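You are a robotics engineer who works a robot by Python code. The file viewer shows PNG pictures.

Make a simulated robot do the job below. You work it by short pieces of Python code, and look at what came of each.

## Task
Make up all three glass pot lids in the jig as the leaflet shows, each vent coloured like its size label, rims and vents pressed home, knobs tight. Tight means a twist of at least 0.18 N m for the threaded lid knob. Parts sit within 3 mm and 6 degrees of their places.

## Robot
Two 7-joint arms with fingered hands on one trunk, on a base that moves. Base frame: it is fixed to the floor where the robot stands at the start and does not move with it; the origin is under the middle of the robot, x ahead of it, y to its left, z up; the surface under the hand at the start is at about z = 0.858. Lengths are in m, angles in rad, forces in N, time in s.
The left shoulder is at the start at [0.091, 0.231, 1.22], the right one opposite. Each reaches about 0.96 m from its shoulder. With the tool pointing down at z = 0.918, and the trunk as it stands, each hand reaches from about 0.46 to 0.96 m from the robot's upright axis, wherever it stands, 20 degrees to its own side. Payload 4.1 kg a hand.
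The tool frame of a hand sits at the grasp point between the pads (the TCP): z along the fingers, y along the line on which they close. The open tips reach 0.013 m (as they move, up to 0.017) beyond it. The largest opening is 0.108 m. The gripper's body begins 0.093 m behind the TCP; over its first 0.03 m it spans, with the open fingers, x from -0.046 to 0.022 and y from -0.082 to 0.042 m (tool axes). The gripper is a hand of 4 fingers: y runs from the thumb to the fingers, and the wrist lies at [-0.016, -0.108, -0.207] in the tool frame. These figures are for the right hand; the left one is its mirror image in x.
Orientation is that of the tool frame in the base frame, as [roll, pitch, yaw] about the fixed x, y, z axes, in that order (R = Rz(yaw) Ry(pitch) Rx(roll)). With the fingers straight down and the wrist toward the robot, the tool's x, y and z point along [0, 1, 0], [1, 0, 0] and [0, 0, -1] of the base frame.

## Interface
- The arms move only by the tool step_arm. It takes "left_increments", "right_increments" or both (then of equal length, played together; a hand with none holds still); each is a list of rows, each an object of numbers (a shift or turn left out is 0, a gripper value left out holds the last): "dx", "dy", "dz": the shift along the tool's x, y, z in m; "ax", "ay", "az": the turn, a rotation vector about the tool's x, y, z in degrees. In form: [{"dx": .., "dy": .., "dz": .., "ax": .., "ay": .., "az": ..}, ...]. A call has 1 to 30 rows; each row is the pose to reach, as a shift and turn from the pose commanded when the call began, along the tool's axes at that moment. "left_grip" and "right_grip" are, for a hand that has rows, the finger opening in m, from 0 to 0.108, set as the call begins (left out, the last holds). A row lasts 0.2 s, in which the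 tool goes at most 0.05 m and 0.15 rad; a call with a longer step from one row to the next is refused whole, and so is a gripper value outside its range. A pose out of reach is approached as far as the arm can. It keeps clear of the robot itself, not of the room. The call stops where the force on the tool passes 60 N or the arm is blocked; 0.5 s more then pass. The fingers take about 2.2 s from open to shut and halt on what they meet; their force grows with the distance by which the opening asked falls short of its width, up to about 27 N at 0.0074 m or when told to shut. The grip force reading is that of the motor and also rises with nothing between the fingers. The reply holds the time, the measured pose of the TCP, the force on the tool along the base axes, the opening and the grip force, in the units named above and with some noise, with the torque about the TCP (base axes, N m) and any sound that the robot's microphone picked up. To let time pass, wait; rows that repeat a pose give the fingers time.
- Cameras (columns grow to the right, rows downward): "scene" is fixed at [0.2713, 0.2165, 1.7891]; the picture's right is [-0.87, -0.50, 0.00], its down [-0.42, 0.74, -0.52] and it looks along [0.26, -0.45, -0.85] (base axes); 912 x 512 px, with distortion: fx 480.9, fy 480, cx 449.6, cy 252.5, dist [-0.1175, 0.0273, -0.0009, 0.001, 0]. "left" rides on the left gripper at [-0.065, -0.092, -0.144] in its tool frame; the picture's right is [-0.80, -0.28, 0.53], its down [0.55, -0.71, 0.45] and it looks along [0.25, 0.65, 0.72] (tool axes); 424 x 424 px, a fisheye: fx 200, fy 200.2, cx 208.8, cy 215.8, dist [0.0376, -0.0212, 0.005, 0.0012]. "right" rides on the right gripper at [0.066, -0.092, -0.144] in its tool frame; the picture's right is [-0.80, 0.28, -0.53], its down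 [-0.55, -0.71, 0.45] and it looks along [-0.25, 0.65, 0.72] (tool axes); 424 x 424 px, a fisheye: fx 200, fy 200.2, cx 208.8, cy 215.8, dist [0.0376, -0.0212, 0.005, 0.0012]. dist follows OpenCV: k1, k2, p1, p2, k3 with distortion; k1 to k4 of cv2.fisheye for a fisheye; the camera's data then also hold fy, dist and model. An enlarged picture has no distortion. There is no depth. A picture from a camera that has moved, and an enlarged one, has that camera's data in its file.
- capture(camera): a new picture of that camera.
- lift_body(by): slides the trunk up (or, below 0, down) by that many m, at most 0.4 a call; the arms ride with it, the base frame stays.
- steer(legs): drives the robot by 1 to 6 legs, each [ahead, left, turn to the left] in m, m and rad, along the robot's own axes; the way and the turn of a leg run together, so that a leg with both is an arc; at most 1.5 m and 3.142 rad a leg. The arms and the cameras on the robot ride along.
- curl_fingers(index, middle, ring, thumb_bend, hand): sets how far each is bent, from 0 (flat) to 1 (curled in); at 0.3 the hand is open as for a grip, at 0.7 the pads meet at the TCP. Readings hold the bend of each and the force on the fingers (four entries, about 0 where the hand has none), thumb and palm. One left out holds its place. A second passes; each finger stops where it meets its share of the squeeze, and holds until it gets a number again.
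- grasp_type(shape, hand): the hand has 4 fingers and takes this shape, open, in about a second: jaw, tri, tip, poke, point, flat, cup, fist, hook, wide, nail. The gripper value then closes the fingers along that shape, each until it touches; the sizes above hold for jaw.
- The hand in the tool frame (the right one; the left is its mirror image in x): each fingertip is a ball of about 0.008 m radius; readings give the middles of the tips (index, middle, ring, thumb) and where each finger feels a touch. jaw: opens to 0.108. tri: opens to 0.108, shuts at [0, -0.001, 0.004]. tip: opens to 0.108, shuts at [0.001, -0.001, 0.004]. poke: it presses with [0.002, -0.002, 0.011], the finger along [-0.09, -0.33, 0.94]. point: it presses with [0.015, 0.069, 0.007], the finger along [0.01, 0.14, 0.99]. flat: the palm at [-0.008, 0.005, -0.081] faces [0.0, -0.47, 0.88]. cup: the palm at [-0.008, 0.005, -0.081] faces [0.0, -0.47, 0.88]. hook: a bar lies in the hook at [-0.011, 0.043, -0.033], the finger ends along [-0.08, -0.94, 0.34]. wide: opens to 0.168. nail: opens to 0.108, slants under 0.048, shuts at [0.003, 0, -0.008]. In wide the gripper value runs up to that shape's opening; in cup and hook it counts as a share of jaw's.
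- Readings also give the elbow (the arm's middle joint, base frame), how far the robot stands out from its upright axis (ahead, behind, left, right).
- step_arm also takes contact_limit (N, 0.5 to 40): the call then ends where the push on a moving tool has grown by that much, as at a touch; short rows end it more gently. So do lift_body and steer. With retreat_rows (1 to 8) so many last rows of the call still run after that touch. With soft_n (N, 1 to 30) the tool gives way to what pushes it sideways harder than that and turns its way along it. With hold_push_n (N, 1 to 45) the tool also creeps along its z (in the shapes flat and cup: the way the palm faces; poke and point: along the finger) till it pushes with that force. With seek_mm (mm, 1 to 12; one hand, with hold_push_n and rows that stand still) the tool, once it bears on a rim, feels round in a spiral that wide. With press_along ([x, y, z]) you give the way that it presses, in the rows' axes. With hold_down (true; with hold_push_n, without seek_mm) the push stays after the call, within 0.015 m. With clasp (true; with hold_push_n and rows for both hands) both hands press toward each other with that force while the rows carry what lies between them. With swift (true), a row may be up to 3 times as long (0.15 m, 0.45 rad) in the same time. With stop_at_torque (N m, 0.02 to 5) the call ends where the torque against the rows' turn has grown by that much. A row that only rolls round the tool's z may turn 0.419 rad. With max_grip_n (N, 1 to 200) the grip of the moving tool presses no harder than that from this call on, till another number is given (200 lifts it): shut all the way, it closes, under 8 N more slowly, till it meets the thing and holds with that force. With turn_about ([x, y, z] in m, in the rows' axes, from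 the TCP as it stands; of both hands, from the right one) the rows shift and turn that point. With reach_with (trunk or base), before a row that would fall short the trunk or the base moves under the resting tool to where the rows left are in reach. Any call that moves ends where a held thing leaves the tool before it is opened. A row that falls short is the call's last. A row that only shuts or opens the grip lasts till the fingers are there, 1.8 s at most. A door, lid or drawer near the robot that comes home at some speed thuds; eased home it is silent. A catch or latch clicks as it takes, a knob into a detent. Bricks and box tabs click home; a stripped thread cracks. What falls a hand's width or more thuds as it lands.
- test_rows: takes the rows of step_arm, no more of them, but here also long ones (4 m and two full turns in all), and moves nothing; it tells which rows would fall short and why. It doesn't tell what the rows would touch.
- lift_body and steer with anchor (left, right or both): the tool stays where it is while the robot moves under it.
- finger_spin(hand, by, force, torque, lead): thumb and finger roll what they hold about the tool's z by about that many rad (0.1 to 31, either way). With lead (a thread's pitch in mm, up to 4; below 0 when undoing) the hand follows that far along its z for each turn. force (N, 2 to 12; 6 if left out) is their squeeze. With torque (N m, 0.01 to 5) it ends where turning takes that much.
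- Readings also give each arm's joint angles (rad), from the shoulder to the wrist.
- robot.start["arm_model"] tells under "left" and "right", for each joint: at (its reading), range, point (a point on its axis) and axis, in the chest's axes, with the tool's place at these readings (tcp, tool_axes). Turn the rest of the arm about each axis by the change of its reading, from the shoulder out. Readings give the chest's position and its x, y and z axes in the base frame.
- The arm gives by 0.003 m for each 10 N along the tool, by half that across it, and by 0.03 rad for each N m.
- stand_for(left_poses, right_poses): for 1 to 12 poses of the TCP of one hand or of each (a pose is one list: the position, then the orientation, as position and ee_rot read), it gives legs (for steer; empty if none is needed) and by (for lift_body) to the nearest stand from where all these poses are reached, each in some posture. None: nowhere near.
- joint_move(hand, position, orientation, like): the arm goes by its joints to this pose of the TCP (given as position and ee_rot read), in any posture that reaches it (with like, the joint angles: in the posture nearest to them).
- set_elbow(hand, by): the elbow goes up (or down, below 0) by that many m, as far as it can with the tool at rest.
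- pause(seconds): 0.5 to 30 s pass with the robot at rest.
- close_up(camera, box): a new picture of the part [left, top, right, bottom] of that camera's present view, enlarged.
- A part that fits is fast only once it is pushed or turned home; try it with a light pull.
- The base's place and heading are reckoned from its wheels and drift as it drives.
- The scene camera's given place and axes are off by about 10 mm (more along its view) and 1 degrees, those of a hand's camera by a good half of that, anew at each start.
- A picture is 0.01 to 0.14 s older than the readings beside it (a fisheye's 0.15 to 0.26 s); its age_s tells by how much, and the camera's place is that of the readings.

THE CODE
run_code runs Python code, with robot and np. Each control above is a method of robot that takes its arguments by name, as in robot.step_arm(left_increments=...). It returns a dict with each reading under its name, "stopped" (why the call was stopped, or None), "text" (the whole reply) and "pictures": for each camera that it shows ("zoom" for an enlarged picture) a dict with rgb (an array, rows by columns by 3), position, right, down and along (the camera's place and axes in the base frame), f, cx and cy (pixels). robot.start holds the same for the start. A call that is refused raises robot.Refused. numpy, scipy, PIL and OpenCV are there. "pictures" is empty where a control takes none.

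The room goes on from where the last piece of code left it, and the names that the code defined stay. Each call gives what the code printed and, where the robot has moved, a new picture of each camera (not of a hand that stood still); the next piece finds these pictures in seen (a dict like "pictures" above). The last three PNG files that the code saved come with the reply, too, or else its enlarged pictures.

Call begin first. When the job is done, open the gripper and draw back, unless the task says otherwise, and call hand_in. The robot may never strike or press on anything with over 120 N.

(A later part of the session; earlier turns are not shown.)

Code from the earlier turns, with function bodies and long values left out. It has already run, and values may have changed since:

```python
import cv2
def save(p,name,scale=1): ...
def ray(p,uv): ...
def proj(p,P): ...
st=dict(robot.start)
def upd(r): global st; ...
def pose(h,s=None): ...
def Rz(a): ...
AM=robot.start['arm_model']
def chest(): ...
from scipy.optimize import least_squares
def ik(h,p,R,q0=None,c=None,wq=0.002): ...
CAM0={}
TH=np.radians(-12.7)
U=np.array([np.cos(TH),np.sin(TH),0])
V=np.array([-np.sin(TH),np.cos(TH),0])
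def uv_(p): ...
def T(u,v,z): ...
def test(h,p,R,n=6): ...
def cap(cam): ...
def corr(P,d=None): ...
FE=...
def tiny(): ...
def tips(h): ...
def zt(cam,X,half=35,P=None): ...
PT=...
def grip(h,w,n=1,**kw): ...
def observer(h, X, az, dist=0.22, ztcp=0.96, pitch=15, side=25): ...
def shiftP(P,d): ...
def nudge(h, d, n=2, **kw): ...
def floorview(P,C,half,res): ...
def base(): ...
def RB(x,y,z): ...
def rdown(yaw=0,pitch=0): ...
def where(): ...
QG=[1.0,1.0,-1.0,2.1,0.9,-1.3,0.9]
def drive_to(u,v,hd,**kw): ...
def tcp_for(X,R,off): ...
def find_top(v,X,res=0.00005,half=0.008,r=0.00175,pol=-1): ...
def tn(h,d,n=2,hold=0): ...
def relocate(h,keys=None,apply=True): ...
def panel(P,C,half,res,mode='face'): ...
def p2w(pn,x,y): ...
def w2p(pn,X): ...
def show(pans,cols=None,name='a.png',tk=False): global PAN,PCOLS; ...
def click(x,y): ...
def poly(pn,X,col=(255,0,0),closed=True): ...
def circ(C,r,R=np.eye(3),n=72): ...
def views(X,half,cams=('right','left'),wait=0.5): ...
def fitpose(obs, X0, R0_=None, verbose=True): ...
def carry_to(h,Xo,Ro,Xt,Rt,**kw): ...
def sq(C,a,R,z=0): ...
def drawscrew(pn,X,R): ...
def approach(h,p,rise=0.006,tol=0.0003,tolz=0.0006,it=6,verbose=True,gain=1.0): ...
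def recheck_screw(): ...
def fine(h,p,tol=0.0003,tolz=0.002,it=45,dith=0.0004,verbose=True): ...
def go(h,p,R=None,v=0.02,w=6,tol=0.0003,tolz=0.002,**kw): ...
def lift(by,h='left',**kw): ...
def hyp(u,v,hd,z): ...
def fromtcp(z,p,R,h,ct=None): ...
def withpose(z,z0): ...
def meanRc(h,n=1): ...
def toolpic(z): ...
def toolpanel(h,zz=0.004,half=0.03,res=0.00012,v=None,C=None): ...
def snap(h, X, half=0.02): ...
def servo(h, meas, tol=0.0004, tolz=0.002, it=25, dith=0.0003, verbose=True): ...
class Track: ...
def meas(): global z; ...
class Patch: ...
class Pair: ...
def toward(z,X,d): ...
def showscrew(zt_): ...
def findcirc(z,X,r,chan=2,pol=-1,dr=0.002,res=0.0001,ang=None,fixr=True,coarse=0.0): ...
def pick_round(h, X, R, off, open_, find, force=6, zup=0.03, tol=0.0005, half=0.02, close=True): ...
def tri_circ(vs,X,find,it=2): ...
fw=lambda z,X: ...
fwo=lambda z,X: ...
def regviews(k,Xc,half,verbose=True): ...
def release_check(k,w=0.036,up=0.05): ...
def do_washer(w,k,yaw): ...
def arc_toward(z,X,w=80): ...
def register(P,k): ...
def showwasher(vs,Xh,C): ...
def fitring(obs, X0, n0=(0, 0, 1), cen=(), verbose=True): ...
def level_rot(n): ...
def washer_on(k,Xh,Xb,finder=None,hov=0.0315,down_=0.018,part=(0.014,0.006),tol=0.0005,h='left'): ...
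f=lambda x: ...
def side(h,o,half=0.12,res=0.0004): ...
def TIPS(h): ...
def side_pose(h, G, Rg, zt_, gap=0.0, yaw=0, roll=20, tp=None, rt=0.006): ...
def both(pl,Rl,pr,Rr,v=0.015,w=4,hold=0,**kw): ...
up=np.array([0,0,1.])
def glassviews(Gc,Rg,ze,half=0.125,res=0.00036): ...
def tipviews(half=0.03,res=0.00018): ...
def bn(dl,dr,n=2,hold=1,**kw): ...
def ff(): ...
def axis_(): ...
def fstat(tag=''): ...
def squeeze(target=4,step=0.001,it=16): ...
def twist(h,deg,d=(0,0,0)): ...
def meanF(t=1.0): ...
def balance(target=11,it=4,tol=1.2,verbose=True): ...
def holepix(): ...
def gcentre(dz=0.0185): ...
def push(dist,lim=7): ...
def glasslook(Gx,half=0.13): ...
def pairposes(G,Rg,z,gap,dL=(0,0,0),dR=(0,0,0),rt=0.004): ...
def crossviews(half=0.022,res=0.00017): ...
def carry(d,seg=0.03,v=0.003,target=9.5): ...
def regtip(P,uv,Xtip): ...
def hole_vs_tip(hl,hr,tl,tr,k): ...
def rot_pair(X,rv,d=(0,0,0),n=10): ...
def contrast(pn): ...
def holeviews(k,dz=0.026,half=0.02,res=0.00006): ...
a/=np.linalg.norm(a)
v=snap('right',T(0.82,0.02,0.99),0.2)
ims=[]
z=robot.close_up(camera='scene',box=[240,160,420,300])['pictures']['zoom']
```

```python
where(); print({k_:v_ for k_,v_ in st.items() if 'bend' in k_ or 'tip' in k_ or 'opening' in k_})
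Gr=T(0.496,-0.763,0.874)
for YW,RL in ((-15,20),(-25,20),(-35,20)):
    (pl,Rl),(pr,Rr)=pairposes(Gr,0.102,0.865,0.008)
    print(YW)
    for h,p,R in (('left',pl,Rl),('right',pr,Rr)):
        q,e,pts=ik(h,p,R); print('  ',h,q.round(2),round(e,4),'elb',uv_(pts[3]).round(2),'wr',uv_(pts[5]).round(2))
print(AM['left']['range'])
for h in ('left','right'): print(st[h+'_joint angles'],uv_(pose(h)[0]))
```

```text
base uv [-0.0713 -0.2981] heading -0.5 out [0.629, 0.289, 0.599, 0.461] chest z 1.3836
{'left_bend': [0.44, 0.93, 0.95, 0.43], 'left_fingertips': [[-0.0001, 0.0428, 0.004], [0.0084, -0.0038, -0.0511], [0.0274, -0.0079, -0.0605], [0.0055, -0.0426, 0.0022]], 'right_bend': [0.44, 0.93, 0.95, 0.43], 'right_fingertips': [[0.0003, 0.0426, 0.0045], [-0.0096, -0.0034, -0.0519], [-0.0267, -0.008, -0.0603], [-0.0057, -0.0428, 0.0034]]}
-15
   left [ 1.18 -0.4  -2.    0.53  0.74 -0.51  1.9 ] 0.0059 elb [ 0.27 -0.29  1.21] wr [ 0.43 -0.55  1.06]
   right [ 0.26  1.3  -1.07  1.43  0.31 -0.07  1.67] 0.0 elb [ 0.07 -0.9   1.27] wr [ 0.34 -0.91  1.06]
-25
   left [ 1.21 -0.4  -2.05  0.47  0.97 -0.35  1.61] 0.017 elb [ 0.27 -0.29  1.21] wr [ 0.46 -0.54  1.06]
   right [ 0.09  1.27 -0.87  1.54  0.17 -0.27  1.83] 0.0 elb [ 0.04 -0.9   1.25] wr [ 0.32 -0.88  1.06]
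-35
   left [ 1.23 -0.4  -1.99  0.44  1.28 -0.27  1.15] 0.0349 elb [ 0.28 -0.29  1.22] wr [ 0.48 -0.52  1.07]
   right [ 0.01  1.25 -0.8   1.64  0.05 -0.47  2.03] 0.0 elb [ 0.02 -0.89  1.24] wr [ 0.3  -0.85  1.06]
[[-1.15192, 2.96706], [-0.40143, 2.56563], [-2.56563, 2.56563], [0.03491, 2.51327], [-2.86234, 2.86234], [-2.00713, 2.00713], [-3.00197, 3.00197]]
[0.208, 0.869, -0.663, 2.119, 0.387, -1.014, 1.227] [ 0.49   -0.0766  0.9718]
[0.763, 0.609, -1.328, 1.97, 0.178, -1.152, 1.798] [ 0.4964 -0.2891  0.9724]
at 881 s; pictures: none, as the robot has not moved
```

```python
print(QG)
cc0,C0=chest(); b0,a0=base(); crel=Rz(-np.degrees(a0))@(cc0-b0); Crel=Rz(-np.degrees(a0))@C0; print(crel,Crel.round(3))
def chest_at(u,v,hd,z):
    M=Rz(hd+np.degrees(TH)); c=T(u,v,0)+M@crel; c[2]=z; return c,M@Crel
def evalstand(u,v,hd,z,jobs,verbose=False):
    global YW,RL
    c=chest_at(u,v,hd,z); worst=9; out=[]
    for name,G,Rg,zz,yw in jobs:
        YW,RL=yw,20
        (pl,Rl),(pr,Rr)=pairposes(G,Rg,zz,0.008)
        for h,p,R in (('left',pl,Rl),('right',pr,Rr)):
            q,e,pts=ik(h,p,R,np.array([0.6,0.6,-1.1,1.5,0.3,-0.7,1.5]),c); rng=np.array(AM[h]['range'])
            m=min(np.minimum(q-rng[:,0],rng[:,1]-q).min(),q[3]-0.45)-e*20; worst=min(worst,m); out.append(round(m,2))
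            if verbose: print(name,h,q.round(2),round(e,4),'elb',uv_(pts[3]).round(2))
    return round(worst,2),out
jobs=[('rim',Gr,0.102,0.865,-20),('g16',PT['g16'],0.08,0.87,-5),('g12',PT['g12'],0.06,0.87,-15),('P20',FE['P20'],0.102,0.876,10),('P16',FE['P16'],0.08,0.872,0),('P12',FE['P12'],0.06,0.872,-5)]
for u in (-0.03,0.02):
  for v in (-0.36,-0.44):
    for hd in (-10,-22):
      for z in (1.38,1.30):
        print(u,v,hd,z,evalstand(u,v,hd,z,jobs))
```

```text
[1.0, 1.0, -1.0, 2.1, 0.9, -1.3, 0.9]
[ 0.0065 -0.0019  1.3836] [[ 1.     0.001  0.003]
 [-0.001  1.     0.001]
 [-0.003 -0.001  1.   ]]
-0.03 -0.36 -10 1.38 (np.float64(-0.55), [np.float64(0.43), np.float64(0.82), np.float64(0.64), np.float64(0.61), np.float64(-0.55), np.float64(0.57), np.float64(0.47), np.float64(0.6), np.float64(0.51), np.float64(0.67), np.float64(0.73), np.float64(0.63)])
-0.03 -0.36 -10 1.3 (np.float64(0.06), [np.float64(0.5), np.float64(0.62), np.float64(0.85), np.float64(0.84), np.float64(0.06), np.float64(0.81), np.float64(0.26), np.float64(0.65), np.float64(0.3), np.float64(0.47), np.float64(0.59), np.float64(0.43)])
-0.03 -0.36 -22 1.38 (np.float64(0.09), [np.float64(0.66), np.float64(0.91), np.float64(0.88), np.float64(0.18), np.float64(0.26), np.float64(0.09), np.float64(0.43), np.float64(0.4), np.float64(0.42), np.float64(0.79), np.float64(0.66), np.float64(0.76)])
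-0.03 -0.36 -22 1.3 (np.float64(0.2), [np.float64(0.72), np.float64(0.71), np.float64(0.97), np.float64(0.54), np.float64(0.58), np.float64(0.5), np.float64(0.21), np.float64(0.44), np.float64(0.2), np.float64(0.61), np.float64(0.46), np.float64(0.56)])
-0.03 -0.44 -10 1.38 (np.float64(0.17), [np.float64(0.63), np.float64(0.69), np.float64(0.79), np.float64(0.61), np.float64(0.17), np.float64(0.65), np.float64(0.55), np.float64(0.41), np.float64(0.47), np.float64(0.74), np.float64(0.65), np.float64(0.62)])
-0.03 -0.44 -10 1.3 (np.float64(0.26), [np.float64(0.69), np.float64(0.49), np.float64(1.0), np.float64(0.84), np.float64(0.52), np.float64(0.88), np.float64(0.36), np.float64(0.45), np.float64(0.26), np.float64(0.54), np.float64(0.45), np.float64(0.42)])
-0.03 -0.44 -22 1.38 (np.float64(0.19), [np.float64(0.83), np.float64(0.79), np.float64(0.99), np.float64(0.19), np.float64(0.59), np.float64(0.3), np.float64(0.46), np.float64(0.2), np.float64(0.41), np.float64(0.62), np.float64(0.53), np.float64(0.76)])
-0.03 -0.44 -22 1.3 (np.float64(0.18), [np.float64(0.68), np.float64(0.59), np.float64(0.87), np.float64(0.54), np.float64(0.83), np.float64(0.6), np.float64(0.31), np.float64(0.25), np.float64(0.18), np.float64(0.66), np.float64(0.32), np.float64(0.56)])
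0.02 -0.36 -10 1.38 (np.float64(0.08), [np.float64(0.43), np.float64(0.73), np.float64(0.8), np.float64(0.85), np.float64(0.08), np.float64(0.81), np.float64(0.39), np.float64(0.63), np.float64(0.43), np.float64(0.55), np.float64(0.71), np.float64(0.52)])
0.02 -0.36 -10 1.3 (np.float64(0.17), [np.float64(0.49), np.float64(0.53), np.float64(0.89), np.float64(1.0), np.float64(0.46), np.float64(1.02), np.float64(0.17), np.float64(0.62), np.float64(0.21), np.float64(0.35), np.float64(0.5), np.float64(0.31)])
0.02 -0.36 -22 1.38 (np.float64(0.35), [np.float64(0.64), np.float64(0.8), np.float64(1.01), np.float64(0.6), np.float64(0.54), np.float64(0.56), np.float64(0.36), np.float64(0.45), np.float64(0.35), np.float64(0.68), np.float64(0.59), np.float64(0.63)])
0.02 -0.36 -22 1.3 (np.float64(0.12), [np.float64(0.69), np.float64(0.6), np.float64(0.81), np.float64(0.81), np.float64(0.76), np.float64(0.8), np.float64(0.21), np.float64(0.48), np.float64(0.12), np.float64(0.48), np.float64(0.38), np.float64(0.43)])
0.02 -0.44 -10 1.38 (np.float64(0.39), [np.float64(0.63), np.float64(0.6), np.float64(0.97), np.float64(0.85), np.float64(0.52), np.float64(0.88), np.float64(0.47), np.float64(0.44), np.float64(0.39), np.float64(0.63), np.float64(0.57), np.float64(0.51)])
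0.02 -0.44 -10 1.3 (np.float64(0.16), [np.float64(0.68), np.float64(0.39), np.float64(0.88), np.float64(0.96), np.float64(0.68), np.float64(0.97), np.float64(0.26), np.float64(0.46), np.float64(0.16), np.float64(0.42), np.float64(0.36), np.float64(0.3)])
0.02 -0.44 -22 1.38 (np.float64(0.26), [np.float64(0.79), np.float64(0.68), np.float64(0.91), np.float64(0.59), np.float64(0.8), np.float64(0.64), np.float64(0.34), np.float64(0.26), np.float64(0.34), np.float64(0.67), np.float64(0.46), np.float64(0.63)])
0.02 -0.44 -22 1.3 (np.float64(0.1), [np.float64(0.59), np.float64(0.47), np.float64(0.71), np.float64(0.69), np.float64(0.95), np.float64(0.87), np.float64(0.21), np.float64(0.28), np.float64(0.1), np.float64(0.56), np.float64(0.24), np.float64(0.42)])
at 881 s; pictures: none, as the robot has not moved
```

```python
print(evalstand(0.01,-0.40,-15,1.37,jobs,True))
P=cap('scene'); 
z=robot.close_up(camera='scene',box=[500,160,800,512])['pictures']['zoom']; 
im=z['rgb'].copy(); save(im,'b.png')
for u,v in ((0.37,-0.3),(0.37,-0.6),(0.37,-0.9),(0.24,-1.06),(0.28,-0.3),(0.34,-0.4)):
    print(u,v,proj(P,T(u,v,0.0)),proj(P,T(u,v,0.25)))
```

```text
rim left [ 0.63  0.22 -1.25  1.53  0.04 -1.08  1.61] 0.0 elb [ 0.39 -0.22  1.07]
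rim right [ 0.27  1.1  -0.98  1.84  0.23 -0.57  1.54] 0.0 elb [ 0.03 -0.99  1.19]
g16 left [ 0.65  0.59 -1.07  1.45  0.27 -0.85  1.56] 0.0 elb [ 0.43 -0.1   1.12]
g16 right [ 0.87  0.41 -1.23  1.19  0.57 -0.64  1.24] 0.0 elb [ 0.3  -0.81  1.15]
g12 left [ 0.91  0.2  -1.18  0.95  0.41 -0.71  1.42] 0.0 elb [ 0.45 -0.27  1.15]
g12 right [ 0.82  0.58 -1.17  1.2   0.61 -0.6   1.26] 0.0 elb [ 0.27 -0.87  1.17]
P20 left [-0.56  1.02 -0.35  2.12 -0.05 -0.64  1.61] 0.0 elb [0.09 0.15 1.19]
P20 right [ 0.67  0.06 -1.41  1.55  0.09 -1.07  1.48] 0.0 elb [ 0.26 -0.68  1.07]
P16 left [ 0.02  0.87 -0.96  2.16 -0.19 -1.07  1.75] 0.0 elb [0.24 0.07 1.1 ]
P16 right [ 0.51  0.45 -1.3   1.88  0.04 -1.08  1.51] 0.0 elb [ 0.18 -0.82  1.07]
P12 left [ 0.34  0.47 -1.17  1.94 -0.17 -1.3   1.73] 0.0 elb [ 0.32 -0.09  1.04]
P12 right [ 0.44  0.74 -1.19  1.97  0.11 -0.91  1.49] 0.0 elb [ 0.13 -0.91  1.11]
(np.float64(0.35), [np.float64(0.63), np.float64(0.67), np.float64(0.99), np.float64(0.74), np.float64(0.5), np.float64(0.75), np.float64(0.4), np.float64(0.46), np.float64(0.35), np.float64(0.63), np.float64(0.57), np.float64(0.55)])
0.37 -0.3 [[522.0224 381.4361]] [[531.9027 359.8724]]
0.37 -0.6 [[568.2757 327.1121]] [[583.1319 299.9425]]
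0.37 -0.9 [[608.7261 278.6956]] [[626.9379 247.677 ]]
0.24 -1.06 [[653.2914 272.4242]] [[675.9446 241.2409]]
0.28 -0.3 [[540.8239 397.1469]] [[553.4864 377.4324]]
0.34 -0.4 [[544.2826 367.661 ]] [[556.9154 344.5613]]
at 881 s; pictures: b.png
```

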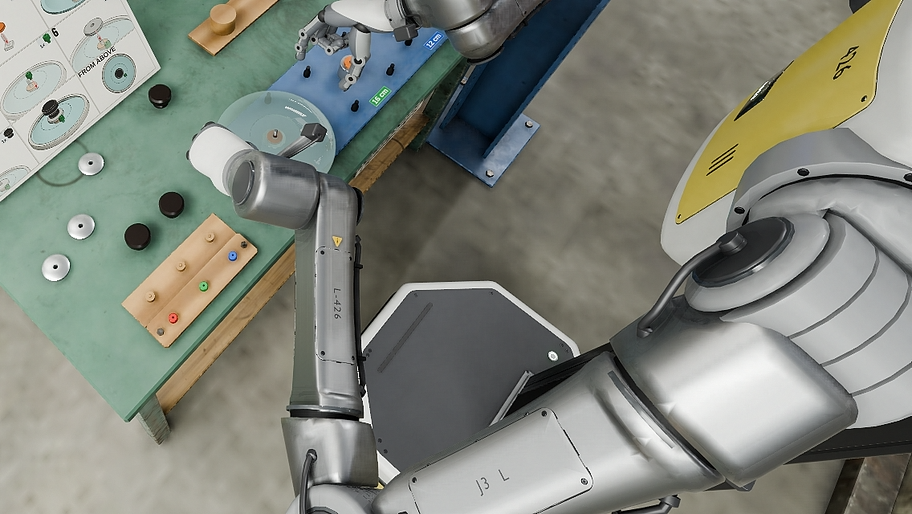

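```python
drive_to(0.005,-0.40,-15)
for h in ('left','right'):
    try: relocate(h,apply=False)
    except Exception as e: print(h,e)
```

```text
None
base uv [ 0.0057 -0.4037] heading -15.3 out [0.629, 0.289, 0.599, 0.461] chest z 1.3832
P16 0.81 [-0.4  2.2]; P12 0.86 [-0.5  2.6]; 
 rot -0.02 shift [-0.5  2.4  0. ]
L12 0.97 [1.2 0.3]; P16 0.82 [1.5 1.4]; P12 0.88 [1.3 1.1]; 
 rot 0.06 shift [1.3 0.9 0. ]
at 885 s; pictures: scene, right, left, 1559_zoom.png, 1560_zoom.png, 1561_zoom.png
```

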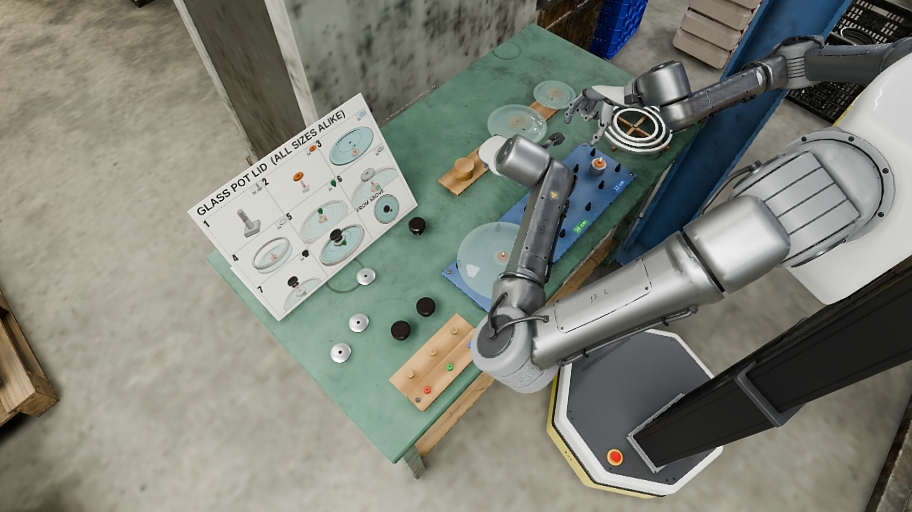

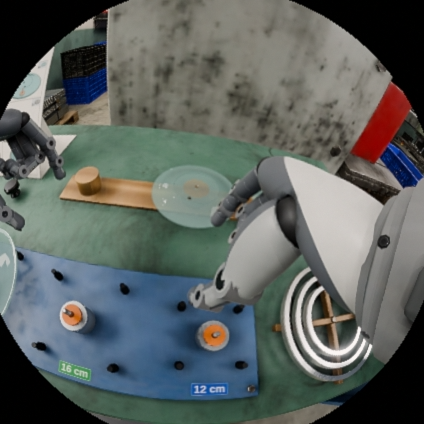

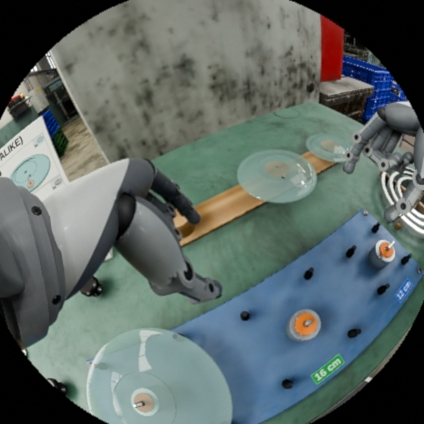

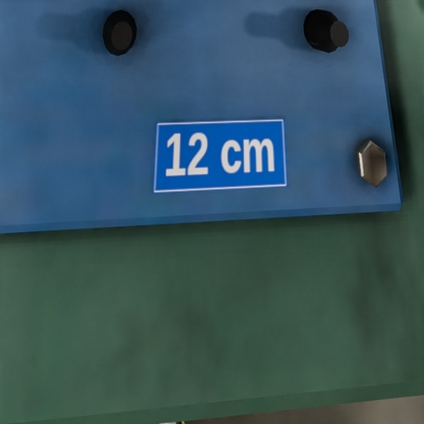

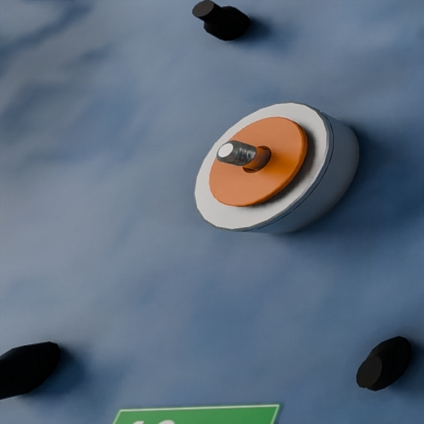

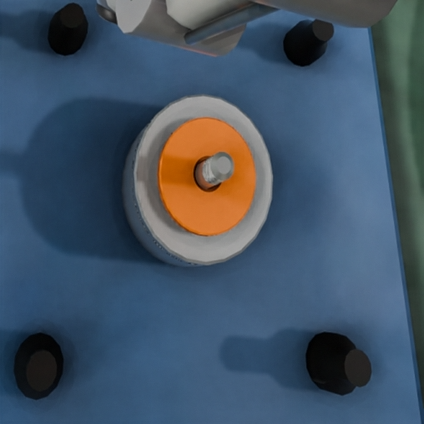

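```python
for D in (FE,PT):
    for k_ in D: D[k_]=D[k_]+0.0004*U+0.0016*V
YW,RL=-18,18
Gr=T(0.496,-0.762,0.874)
(pl,Rl),(pr,Rr)=pairposes(Gr,0.102,0.95,0.012)
test('left',pl,Rl); test('right',pr,Rr)
r=both(pl,Rl,pr,Rr,v=0.025,w=5); 
print(uv_(np.array(st['right_elbow'])),uv_(np.array(st['left_elbow'])),st['left_joint angles'],st['right_joint angles'])
vs,pans=glassviews(Gr,0.102,0.874,half=0.13,res=0.0004); show(pans)
```

```text
[ 0.5292 -0.6599  0.9538] left hand would fall short: row 5, 6 (row 5: the arm would meet the other arm; short by 0.05 m and 0.0 rad; the last pose is in reach with the trunk moved by -0.15 m; with reach_with the robot looks for a place from which the rows | q [ 0.56  0.14 -1.03  1.69  0.01 -1.34  1.39] 0.0 elb [ 0.36 -0.24  1.07]
[ 0.463  -0.8644  0.9546] every row is in reach | q [ 0.54  1.31 -1.25  1.99  0.23 -0.58  1.74] 0.0 elb [ 0.06 -1.02  1.3 ]
[ 0.0527 -1.0278  1.2933] [ 0.3529 -0.2405  1.0671] [0.557, 0.155, -1.033, 1.71, 0.016, -1.34, 1.393] [0.517, 1.304, -1.223, 2.011, 0.246, -0.606, 1.719]
at 890 s; pictures: scene, right, left, a.png
```

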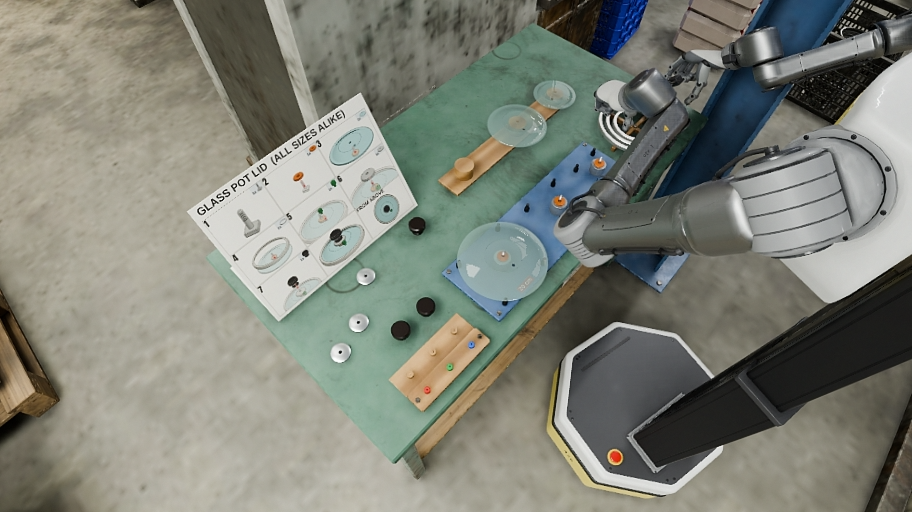

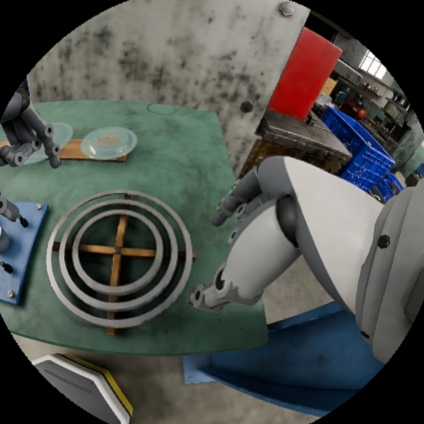

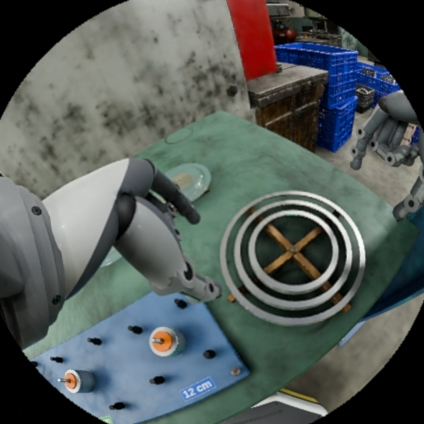

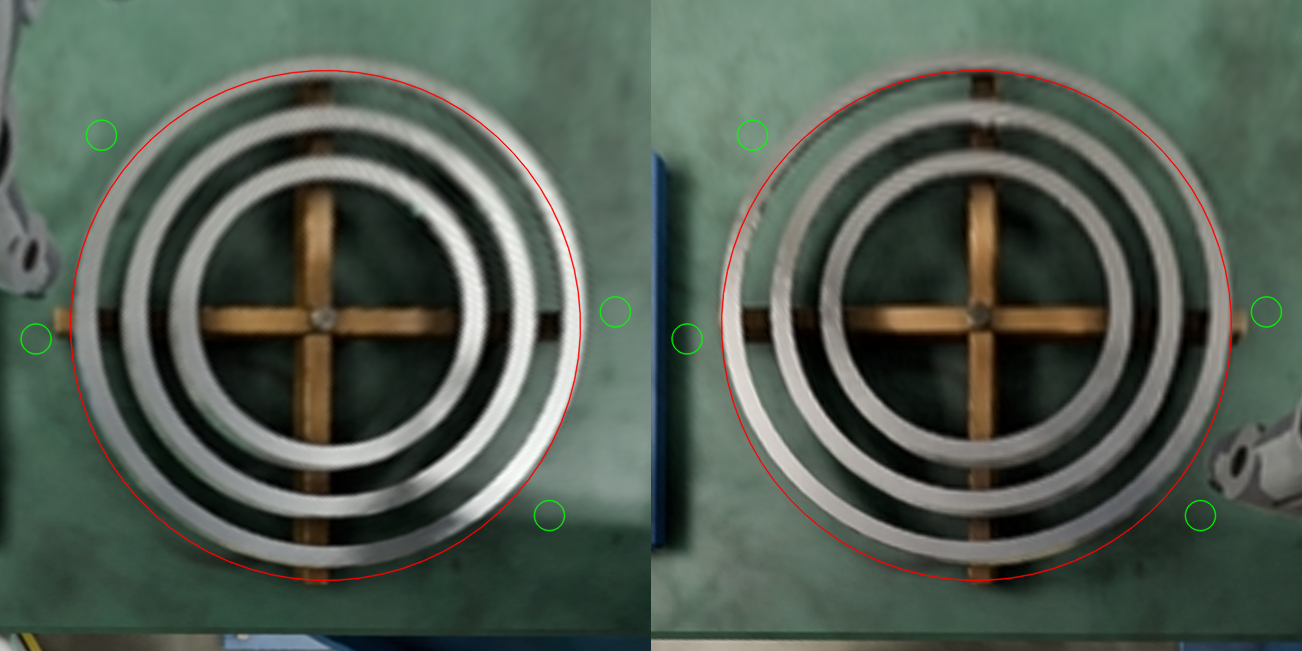

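```python
Gr=T(0.500,-0.763,0.877)
pans=[]
for X in (Gr-0.097*U,Gr+0.097*V,Gr-0.097*V,Gr+0.097*U):
    for h in ('left','right'):
        v=snap(h,X+[0,0,-0.008],0.03); pans.append(panel(v,X+[0,0,-0.008],0.03,0.00018))
show(pans,4)
```

```text
at 894 s; pictures: scene, a.png
```

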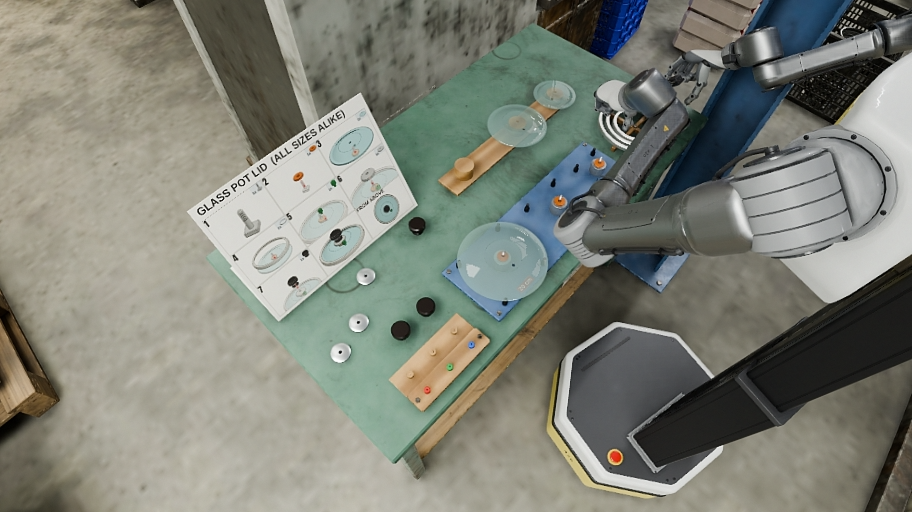

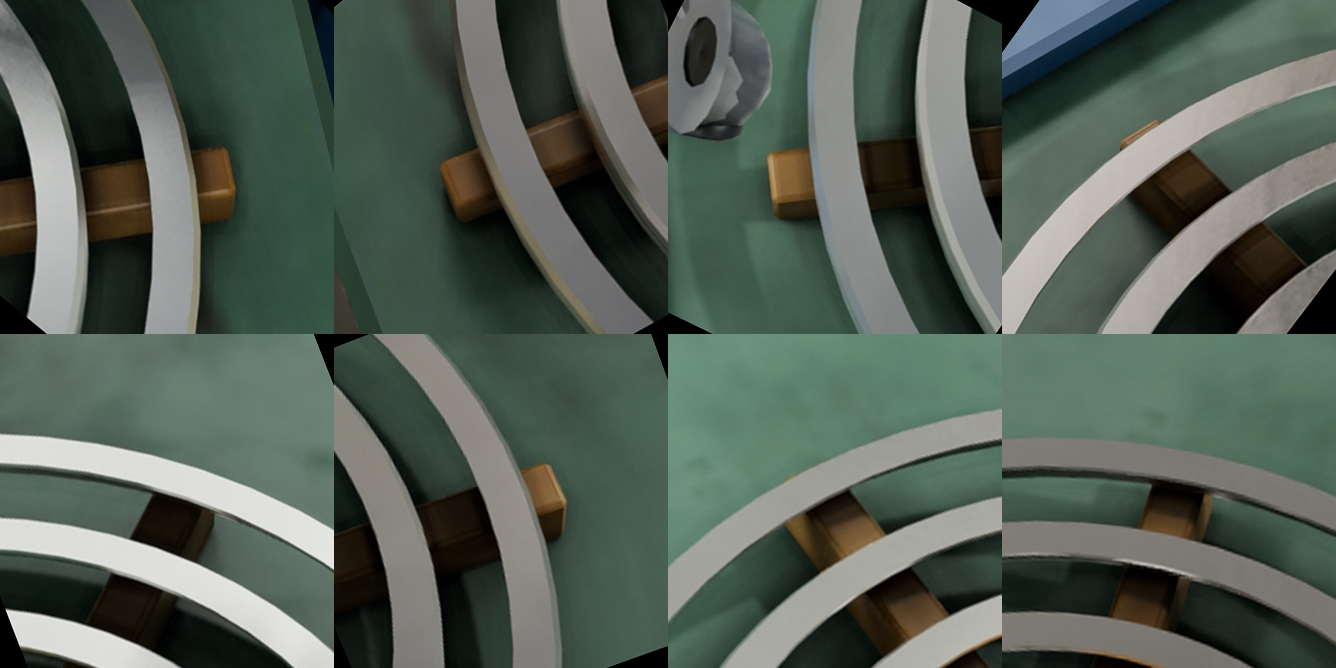

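```python
def edgepts(v,Cc,r0,az,dr=0.004,pol=1,res=0.0001,wt=0.002):
    # radial edge points on the plane z=Cc[2]; pol=+1: brighter outward
    Q=corr(v); g=v['rgb'].astype(np.float32); g=g.min(2); out=[]
    rr=np.arange(-dr,dr,res)+r0
    for a_ in np.radians(az):
        e=np.cos(a_)*U+np.sin(a_)*V; t=np.cross(up,e); prof=0; ok=True
        for s_ in np.linspace(-wt,wt,5):
            e2=np.cos(a_+s_/r0)*U+np.sin(a_+s_/r0)*V
            px=proj(Q,Cc+rr[:,None]*e2).astype(np.float32)
            if px.min()<2 or px[:,0].max()>g.shape[1]-3 or px[:,1].max()>g.shape[0]-3: ok=False;break
            prof=prof+cv2.remap(g,px[None,:,0],px[None,:,1],cv2.INTER_CUBIC)[0]/5
        if not ok: continue
        from scipy.ndimage import gaussian_filter1d as gf
        d=gf(prof,2,order=1)*pol; i=d[3:-3].argmax()+3
        out.append((proj(Q,Cc+rr[i]*e)[0],d[i]))
    return out
def fitflat(obs,X0,r0,tilt=False,fixr=False,verbose=True):
    L=[(corr(P)['position'],ray(corr(P),uv)[0]) for P,uv in obs]; c=np.array([l[0] for l in L]); d=np.array([l[1] for l in L])
    def f(x):
        n=np.array([x[4],x[5],1.]) if tilt else np.array([0,0,1.]); n=n/np.linalg.norm(n)
        Y=c+d*(((x[:3]-c)@n)/(d@n))[:,None]; return np.r_[(np.linalg.norm(Y-x[:3],axis=1)-(r0 if fixr else x[3]))*1000,(x[3]-r0)*1e-2,x[4:]*1e-3]
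    s=least_squares(f,np.r_[X0,r0,0,0],x_scale=[1e-3]*4+[1e-2]*2,loss='cauchy',f_scale=0.3); x=s.x
    n=np.array([x[4],x[5],1.]); n/=np.linalg.norm(n)
    if verbose: print('centre',uv_(x[:3]),'r %.4f'%x[3],'n',uv_(n).round(4),'med res %.2f'%np.median(np.abs(s.fun[:-3])),'N',len(obs))
    return x[:3],x[3],n
def ringshots(Cc,r0,azs,half=0.04,cams=('left','right')):
    upd(robot.pause(seconds=0.5)); out=[]
    for h in cams:
        P=cap(h)
        for a_ in azs:
            X=Cc+r0*(np.cos(np.radians(a_))*U+np.sin(np.radians(a_))*V)
            z=zt(h,X,max(14,200*half*1.15/np.linalg.norm(X-P['position'])),P)
            p,R=pose(h); t,Rc=CAM0[h]; z['position']=p+R@t; z['right'],z['down'],z['along']=(R@Rc).T
            out.append((z,a_))
    return out
sh=ringshots(Gr,0.082,[45,135,225,315],0.045)
for r0 in (0.0925,0.0725,0.0525):
    obs=[(z,p) for z,a_ in sh for p,q_ in edgepts(z,Gr,r0,np.arange(a_-24,a_+25,6),0.003,1)]
    fitflat(obs,Gr,r0)
keep=(pose('left'),pose('right'))
p,R=observer('left',Gr+0.1*V,-95,dist=0.33,ztcp=0.95,pitch=15); test('left',p,R); tiny()
```

```text
centre [ 0.4999 -0.7623  0.8763] r 0.0929 n [0. 0. 1.] med res 0.21 N 72
centre [ 0.4996 -0.762   0.8768] r 0.0730 n [0. 0. 1.] med res 0.23 N 72
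centre [ 0.4996 -0.762   0.8768] r 0.0532 n [0. 0. 1.] med res 0.18 N 72
[ 0.6431 -0.4433  0.95  ] every row is in reach | q [ 0.95  0.97 -1.62  1.69  0.14 -0.1   1.09] 0.0 elb [ 0.47 -0.02  1.28]
at 894 s; pictures: scene, t.png
```

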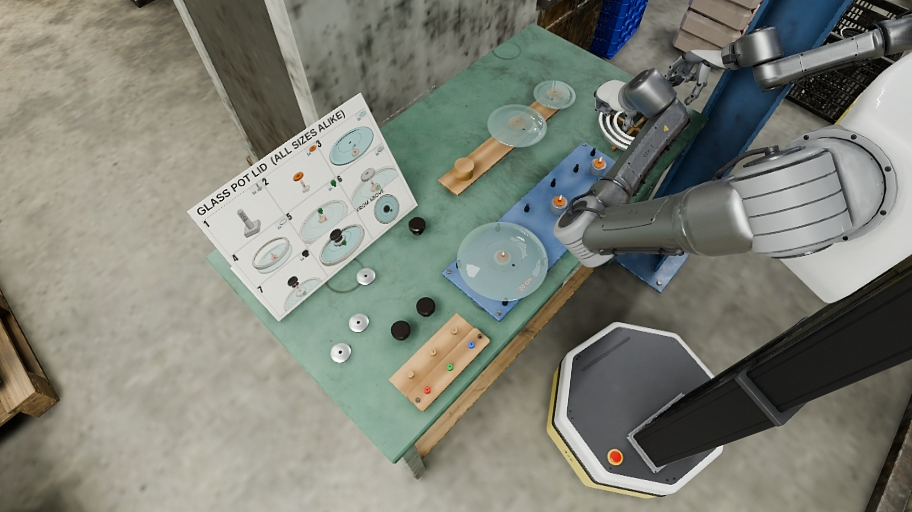

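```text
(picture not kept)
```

```python
Gr=T(0.4997,-0.7621,0.8767); PT['rims']=Gr.copy()
go('left',p,R,tol=0)
pans=[]
for X,hf in ((Gr+0.102*V-0.008*up,0.025),(Gr+0.102*(V*0.8+0.6*U)-0.008*up,0.025)):
    v=snap('left',X,hf); pn=panel(v,X,hf,hf/330,'elev'); pans.append(pn)
show(pans,2,tk=0.005)
```

```text
at 898 s; pictures: scene, left, a.png
```

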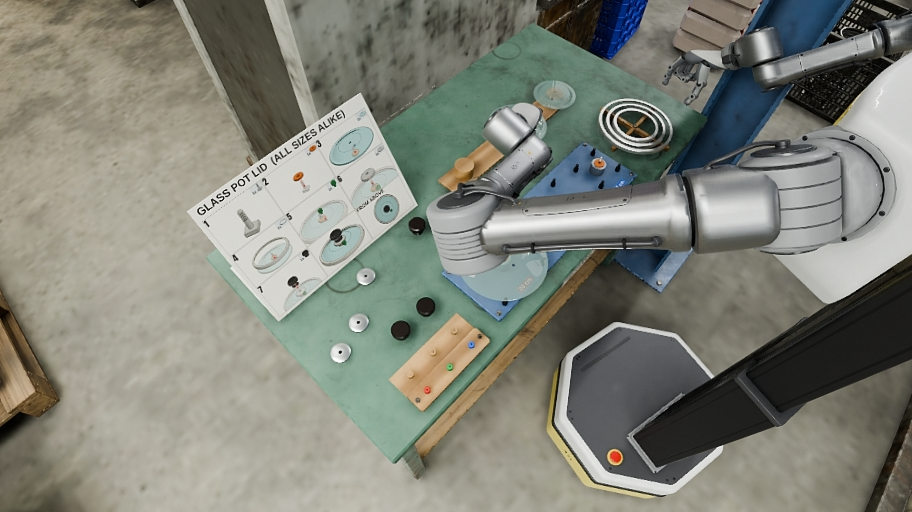

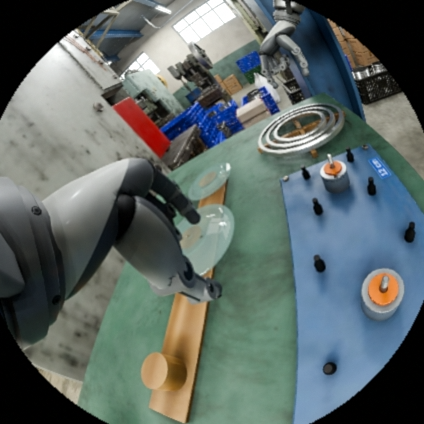

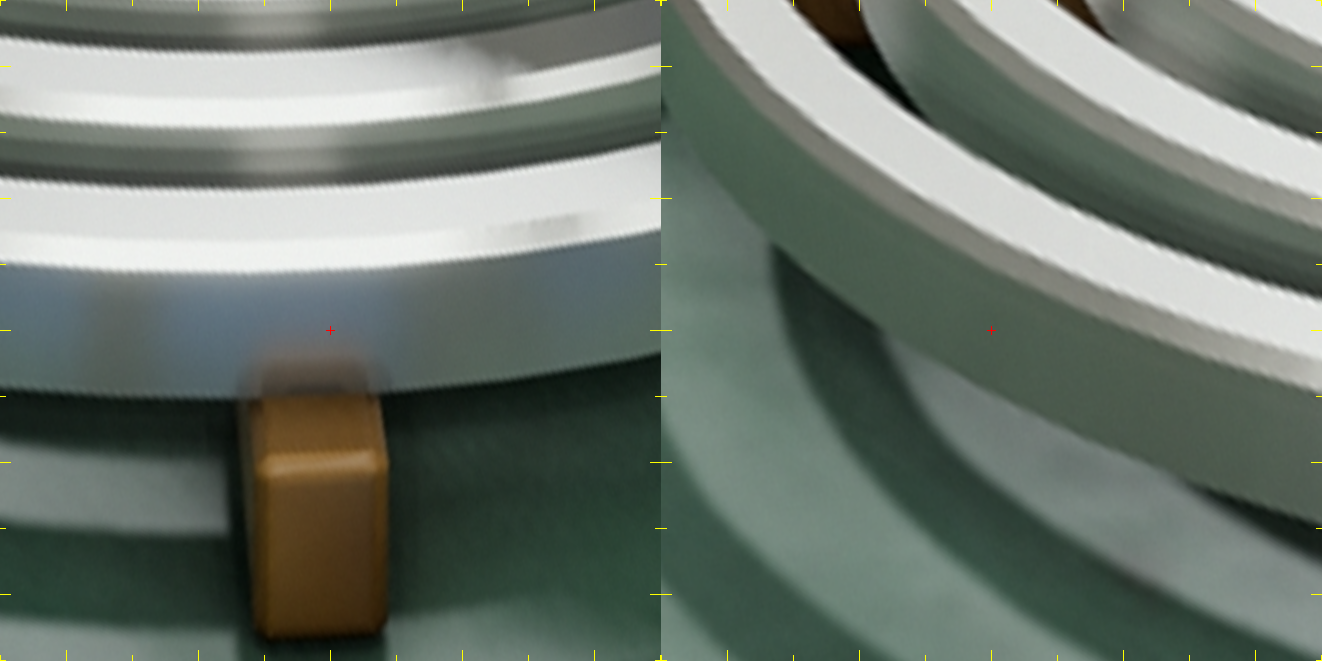

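```python
for yw in (-35,-20,0):
    print(yw); evalstand(0.0057,-0.4037,-15.3,1.383,[('rim',Gr,0.102,0.867,yw),('P20',FE['P20'],0.102,0.885,yw),('P16',FE['P16'],0.082,0.885,yw),('P12',FE['P12'],0.062,0.885,yw)],True)
```

```text
-35
rim left [ 0.75  0.28 -1.3   1.42  0.28 -0.81  1.37] 0.0 elb [ 0.42 -0.23  1.12]
rim right [ 0.13  0.96 -0.86  1.9   0.04 -0.84  1.73] 0.0 elb [-0.   -0.96  1.15]
P20 left [ 0.27  1.46 -1.26  1.74  0.22  0.14  1.36] 0.0 elb [0.3  0.15 1.32]
P20 right [ 0.36 -0.23 -1.46  1.42 -0.39 -1.64  2.07] 0.0 elb [ 0.16 -0.57  1.04]
P16 left [ 0.41  1.12 -1.23  1.99  0.24 -0.49  1.34] 0.0 elb [0.35 0.08 1.22]
P16 right [ 0.28  0.19 -1.27  1.84 -0.38 -1.55  1.87] 0.0 elb [ 0.12 -0.72  1.02]
P12 left [ 0.56  0.68 -1.27  1.89  0.21 -0.84  1.39] 0.0 elb [ 0.4  -0.06  1.13]
P12 right [ 0.25  0.51 -1.1   1.99 -0.22 -1.37  1.81] 0.0 elb [ 0.08 -0.84  1.05]
-20
rim left [ 0.62  0.23 -1.24  1.5   0.04 -1.04  1.61] 0.0 elb [ 0.38 -0.22  1.08]
rim right [ 0.29  1.05 -0.99  1.8   0.23 -0.57  1.53] 0.0 elb [ 0.03 -0.99  1.19]
P20 left [-0.16  1.39 -0.77  1.86  0.17 -0.11  1.44] 0.0 elb [0.23 0.17 1.29]
P20 right [ 0.44 -0.11 -1.43  1.51 -0.28 -1.46  1.87] 0.0 elb [ 0.19 -0.61  1.04]
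P16 left [ 0.19  1.04 -1.05  2.07  0.04 -0.72  1.53] 0.0 elb [0.3  0.09 1.17]
P16 right [ 0.37  0.31 -1.27  1.88 -0.22 -1.36  1.72] 0.0 elb [ 0.14 -0.77  1.04]
P12 left [ 0.43  0.6  -1.19  1.94  0.01 -1.06  1.57] 0.0 elb [ 0.36 -0.06  1.09]
P12 right [ 0.34  0.63 -1.13  1.99 -0.07 -1.15  1.66] 0.0 elb [ 0.1  -0.88  1.08]
0
rim left [ 0.51  0.11 -1.23  1.52 -0.19 -1.35  1.88] 0.0 elb [ 0.33 -0.25  1.05]
rim right [ 0.69  1.13 -1.47  1.61  0.49 -0.17  1.32] 0.0 elb [ 0.12 -1.01  1.26]
P20 left [-0.48  1.16 -0.42  2.02  0.04 -0.45  1.56] 0.0 elb [0.13 0.16 1.24]
P20 right [ 0.59 -0.   -1.4   1.54 -0.05 -1.19  1.61] 0.0 elb [ 0.23 -0.66  1.06]
P16 left [ 0.01  0.89 -0.95  2.16 -0.18 -1.05  1.75] 0.0 elb [0.24 0.07 1.12]
P16 right [ 0.53  0.44 -1.3   1.86  0.04 -1.07  1.51] 0.0 elb [ 0.18 -0.82  1.08]
P12 left [ 0.3   0.46 -1.15  1.94 -0.22 -1.36  1.78] 0.0 elb [ 0.3  -0.1   1.05]
P12 right [ 0.5   0.75 -1.23  1.93  0.18 -0.84  1.42] 0.0 elb [ 0.14 -0.92  1.13]
at 898 s; pictures: none, as the robot has not moved
```

```python
for h in ('left','right'): grip(h,0.062)
upd(robot.pause(seconds=0.5))
YW,RL=-36,18
(pl,Rl),(pr,Rr)=pairposes(Gr,0.102,0.945,0.010)
r=both(pl,Rl,pr,Rr,v=0.025,w=5)
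(pl,Rl),(pr,Rr)=pairposes(Gr,0.102,0.892,0.010)
r=both(pl,Rl,pr,Rr,v=0.012,hold=1)
print(uv_(np.array(st['right_elbow'])),uv_(np.array(st['left_elbow'])),st['left_joint angles'],st['right_joint angles'])
def tiprad(G):
    tt=np.vstack([tips('left')[[0,3]],tips('right')[[0,3]]]); e=np.array([uv_(t-G) for t in tt])
    print('tip radii',(np.hypot(e[:,0],e[:,1])*1000).round(1),'az',np.degrees(np.arctan2(e[:,1],e[:,0])).round(0),'z',tt[:,2].round(4))
tiprad(Gr)
vs,pans=glassviews(Gr,0.102,0.8767,half=0.13,res=0.0004); show(pans)
```

```text
left p [ 0.5269 -0.5737  0.9486] rot [164.9   0.1   7.2] F [-0.3, 0.3, -0.3] T [-0.03, 0.02, -0.01] w 0.0651 gf 0.0 ff [0.1, 0.0, 0.0, 0.0, 0.0, 0.1] | stop: None
right p [ 0.2601 -0.9442  0.9537] rot [-179.2  -18.3   55.1] F [-0.1, 0.7, -0.1] T [0.03, 0.01, 0.02] w 0.0644 gf 0.1 ff [0.0, 0.1, 0.0, 0.0, 0.0, 0.0] | stop: None
[ 0.0303 -0.9996  1.2181] [ 0.4055 -0.2247  1.1001] [0.682, 0.246, -1.131, 1.499, 0.3, -0.946, 1.159] [0.328, 1.141, -1.145, 1.998, -0.01, -0.897, 2.018]
tip radii [115.1 115.6 116.6 117.3] az [  35.   74. -107. -146.] z [0.8956 0.8952 0.8941 0.8941]
at 908 s; pictures: scene, right, left, a.png
```

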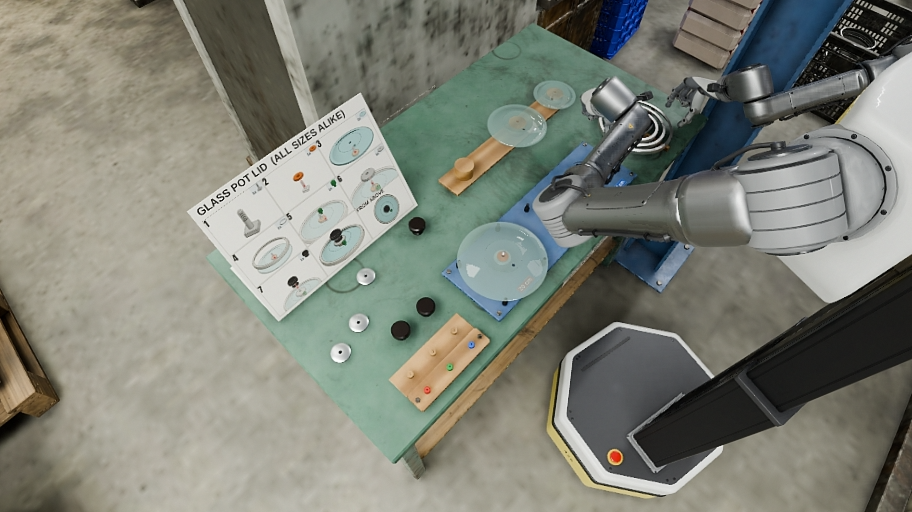

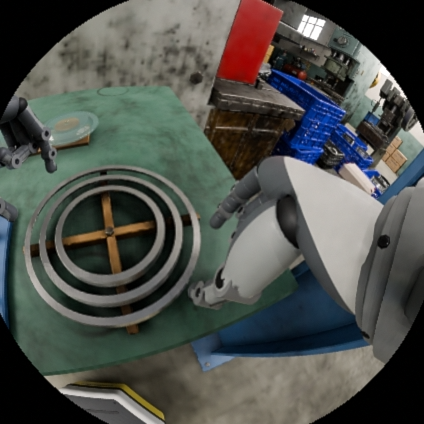

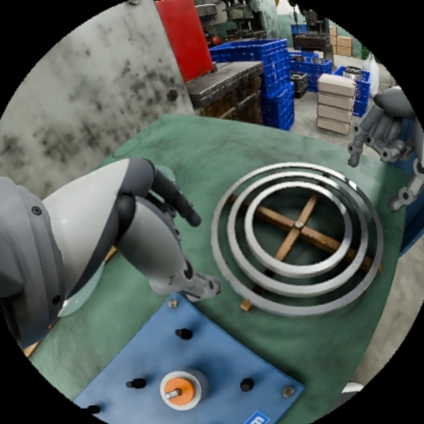

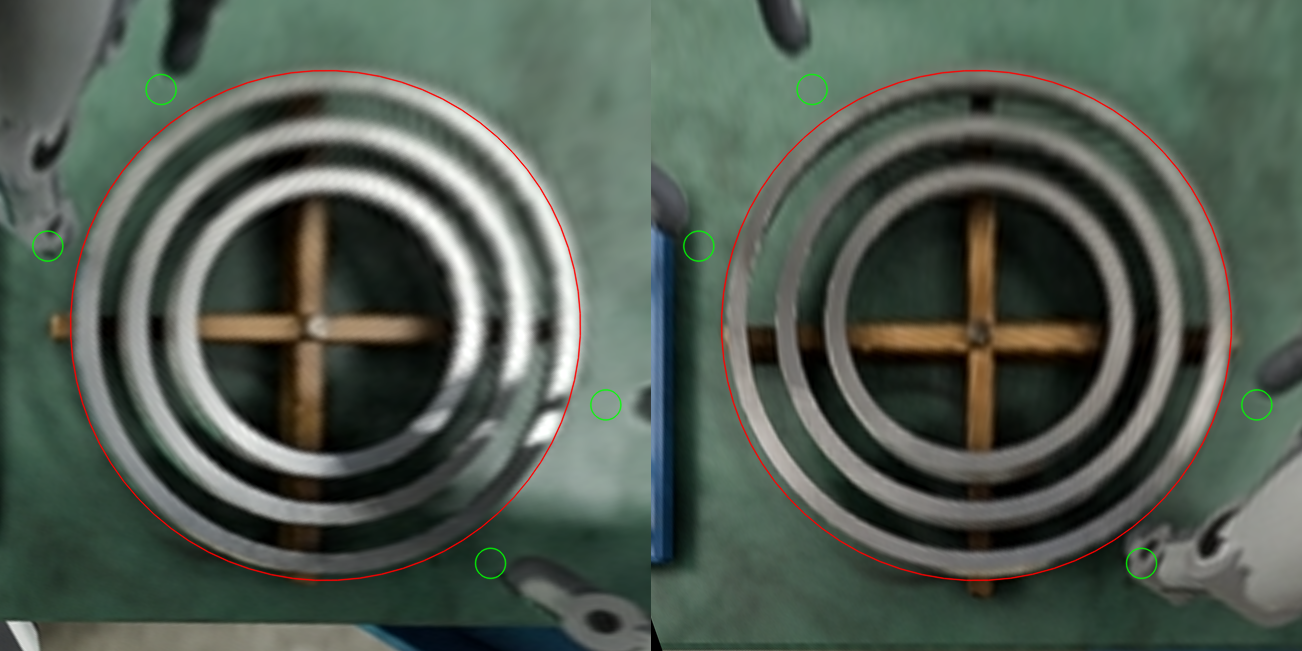

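```python
(pl,Rl),(pr,Rr)=pairposes(Gr,0.102,0.878,0.0055)
r=both(pl,Rl,pr,Rr,v=0.006,hold=1); tiprad(Gr)
(pl,Rl),(pr,Rr)=pairposes(Gr,0.102,0.8675,0.0055)
r=both(pl,Rl,pr,Rr,v=0.003,hold=1,contact_limit=3); tiprad(Gr)
tipviews(0.025,0.00015)
```

```text
tip radii [111.3 110.4 107.5 107.5] az [  33.   74. -106. -147.] z [0.8753 0.8756 0.8782 0.8782]
stopped in row 2 (right hand): the force on the tool changed by as much as was asked; the commanded pose now lies on the row's line, as far along as the tool got
tip radii [109.6 108.4 110.6 111.1] az [  35.   72. -108. -146.] z [0.8747 0.876  0.8779 0.878 ]
at 911 s; pictures: scene, right, left, a.png
```

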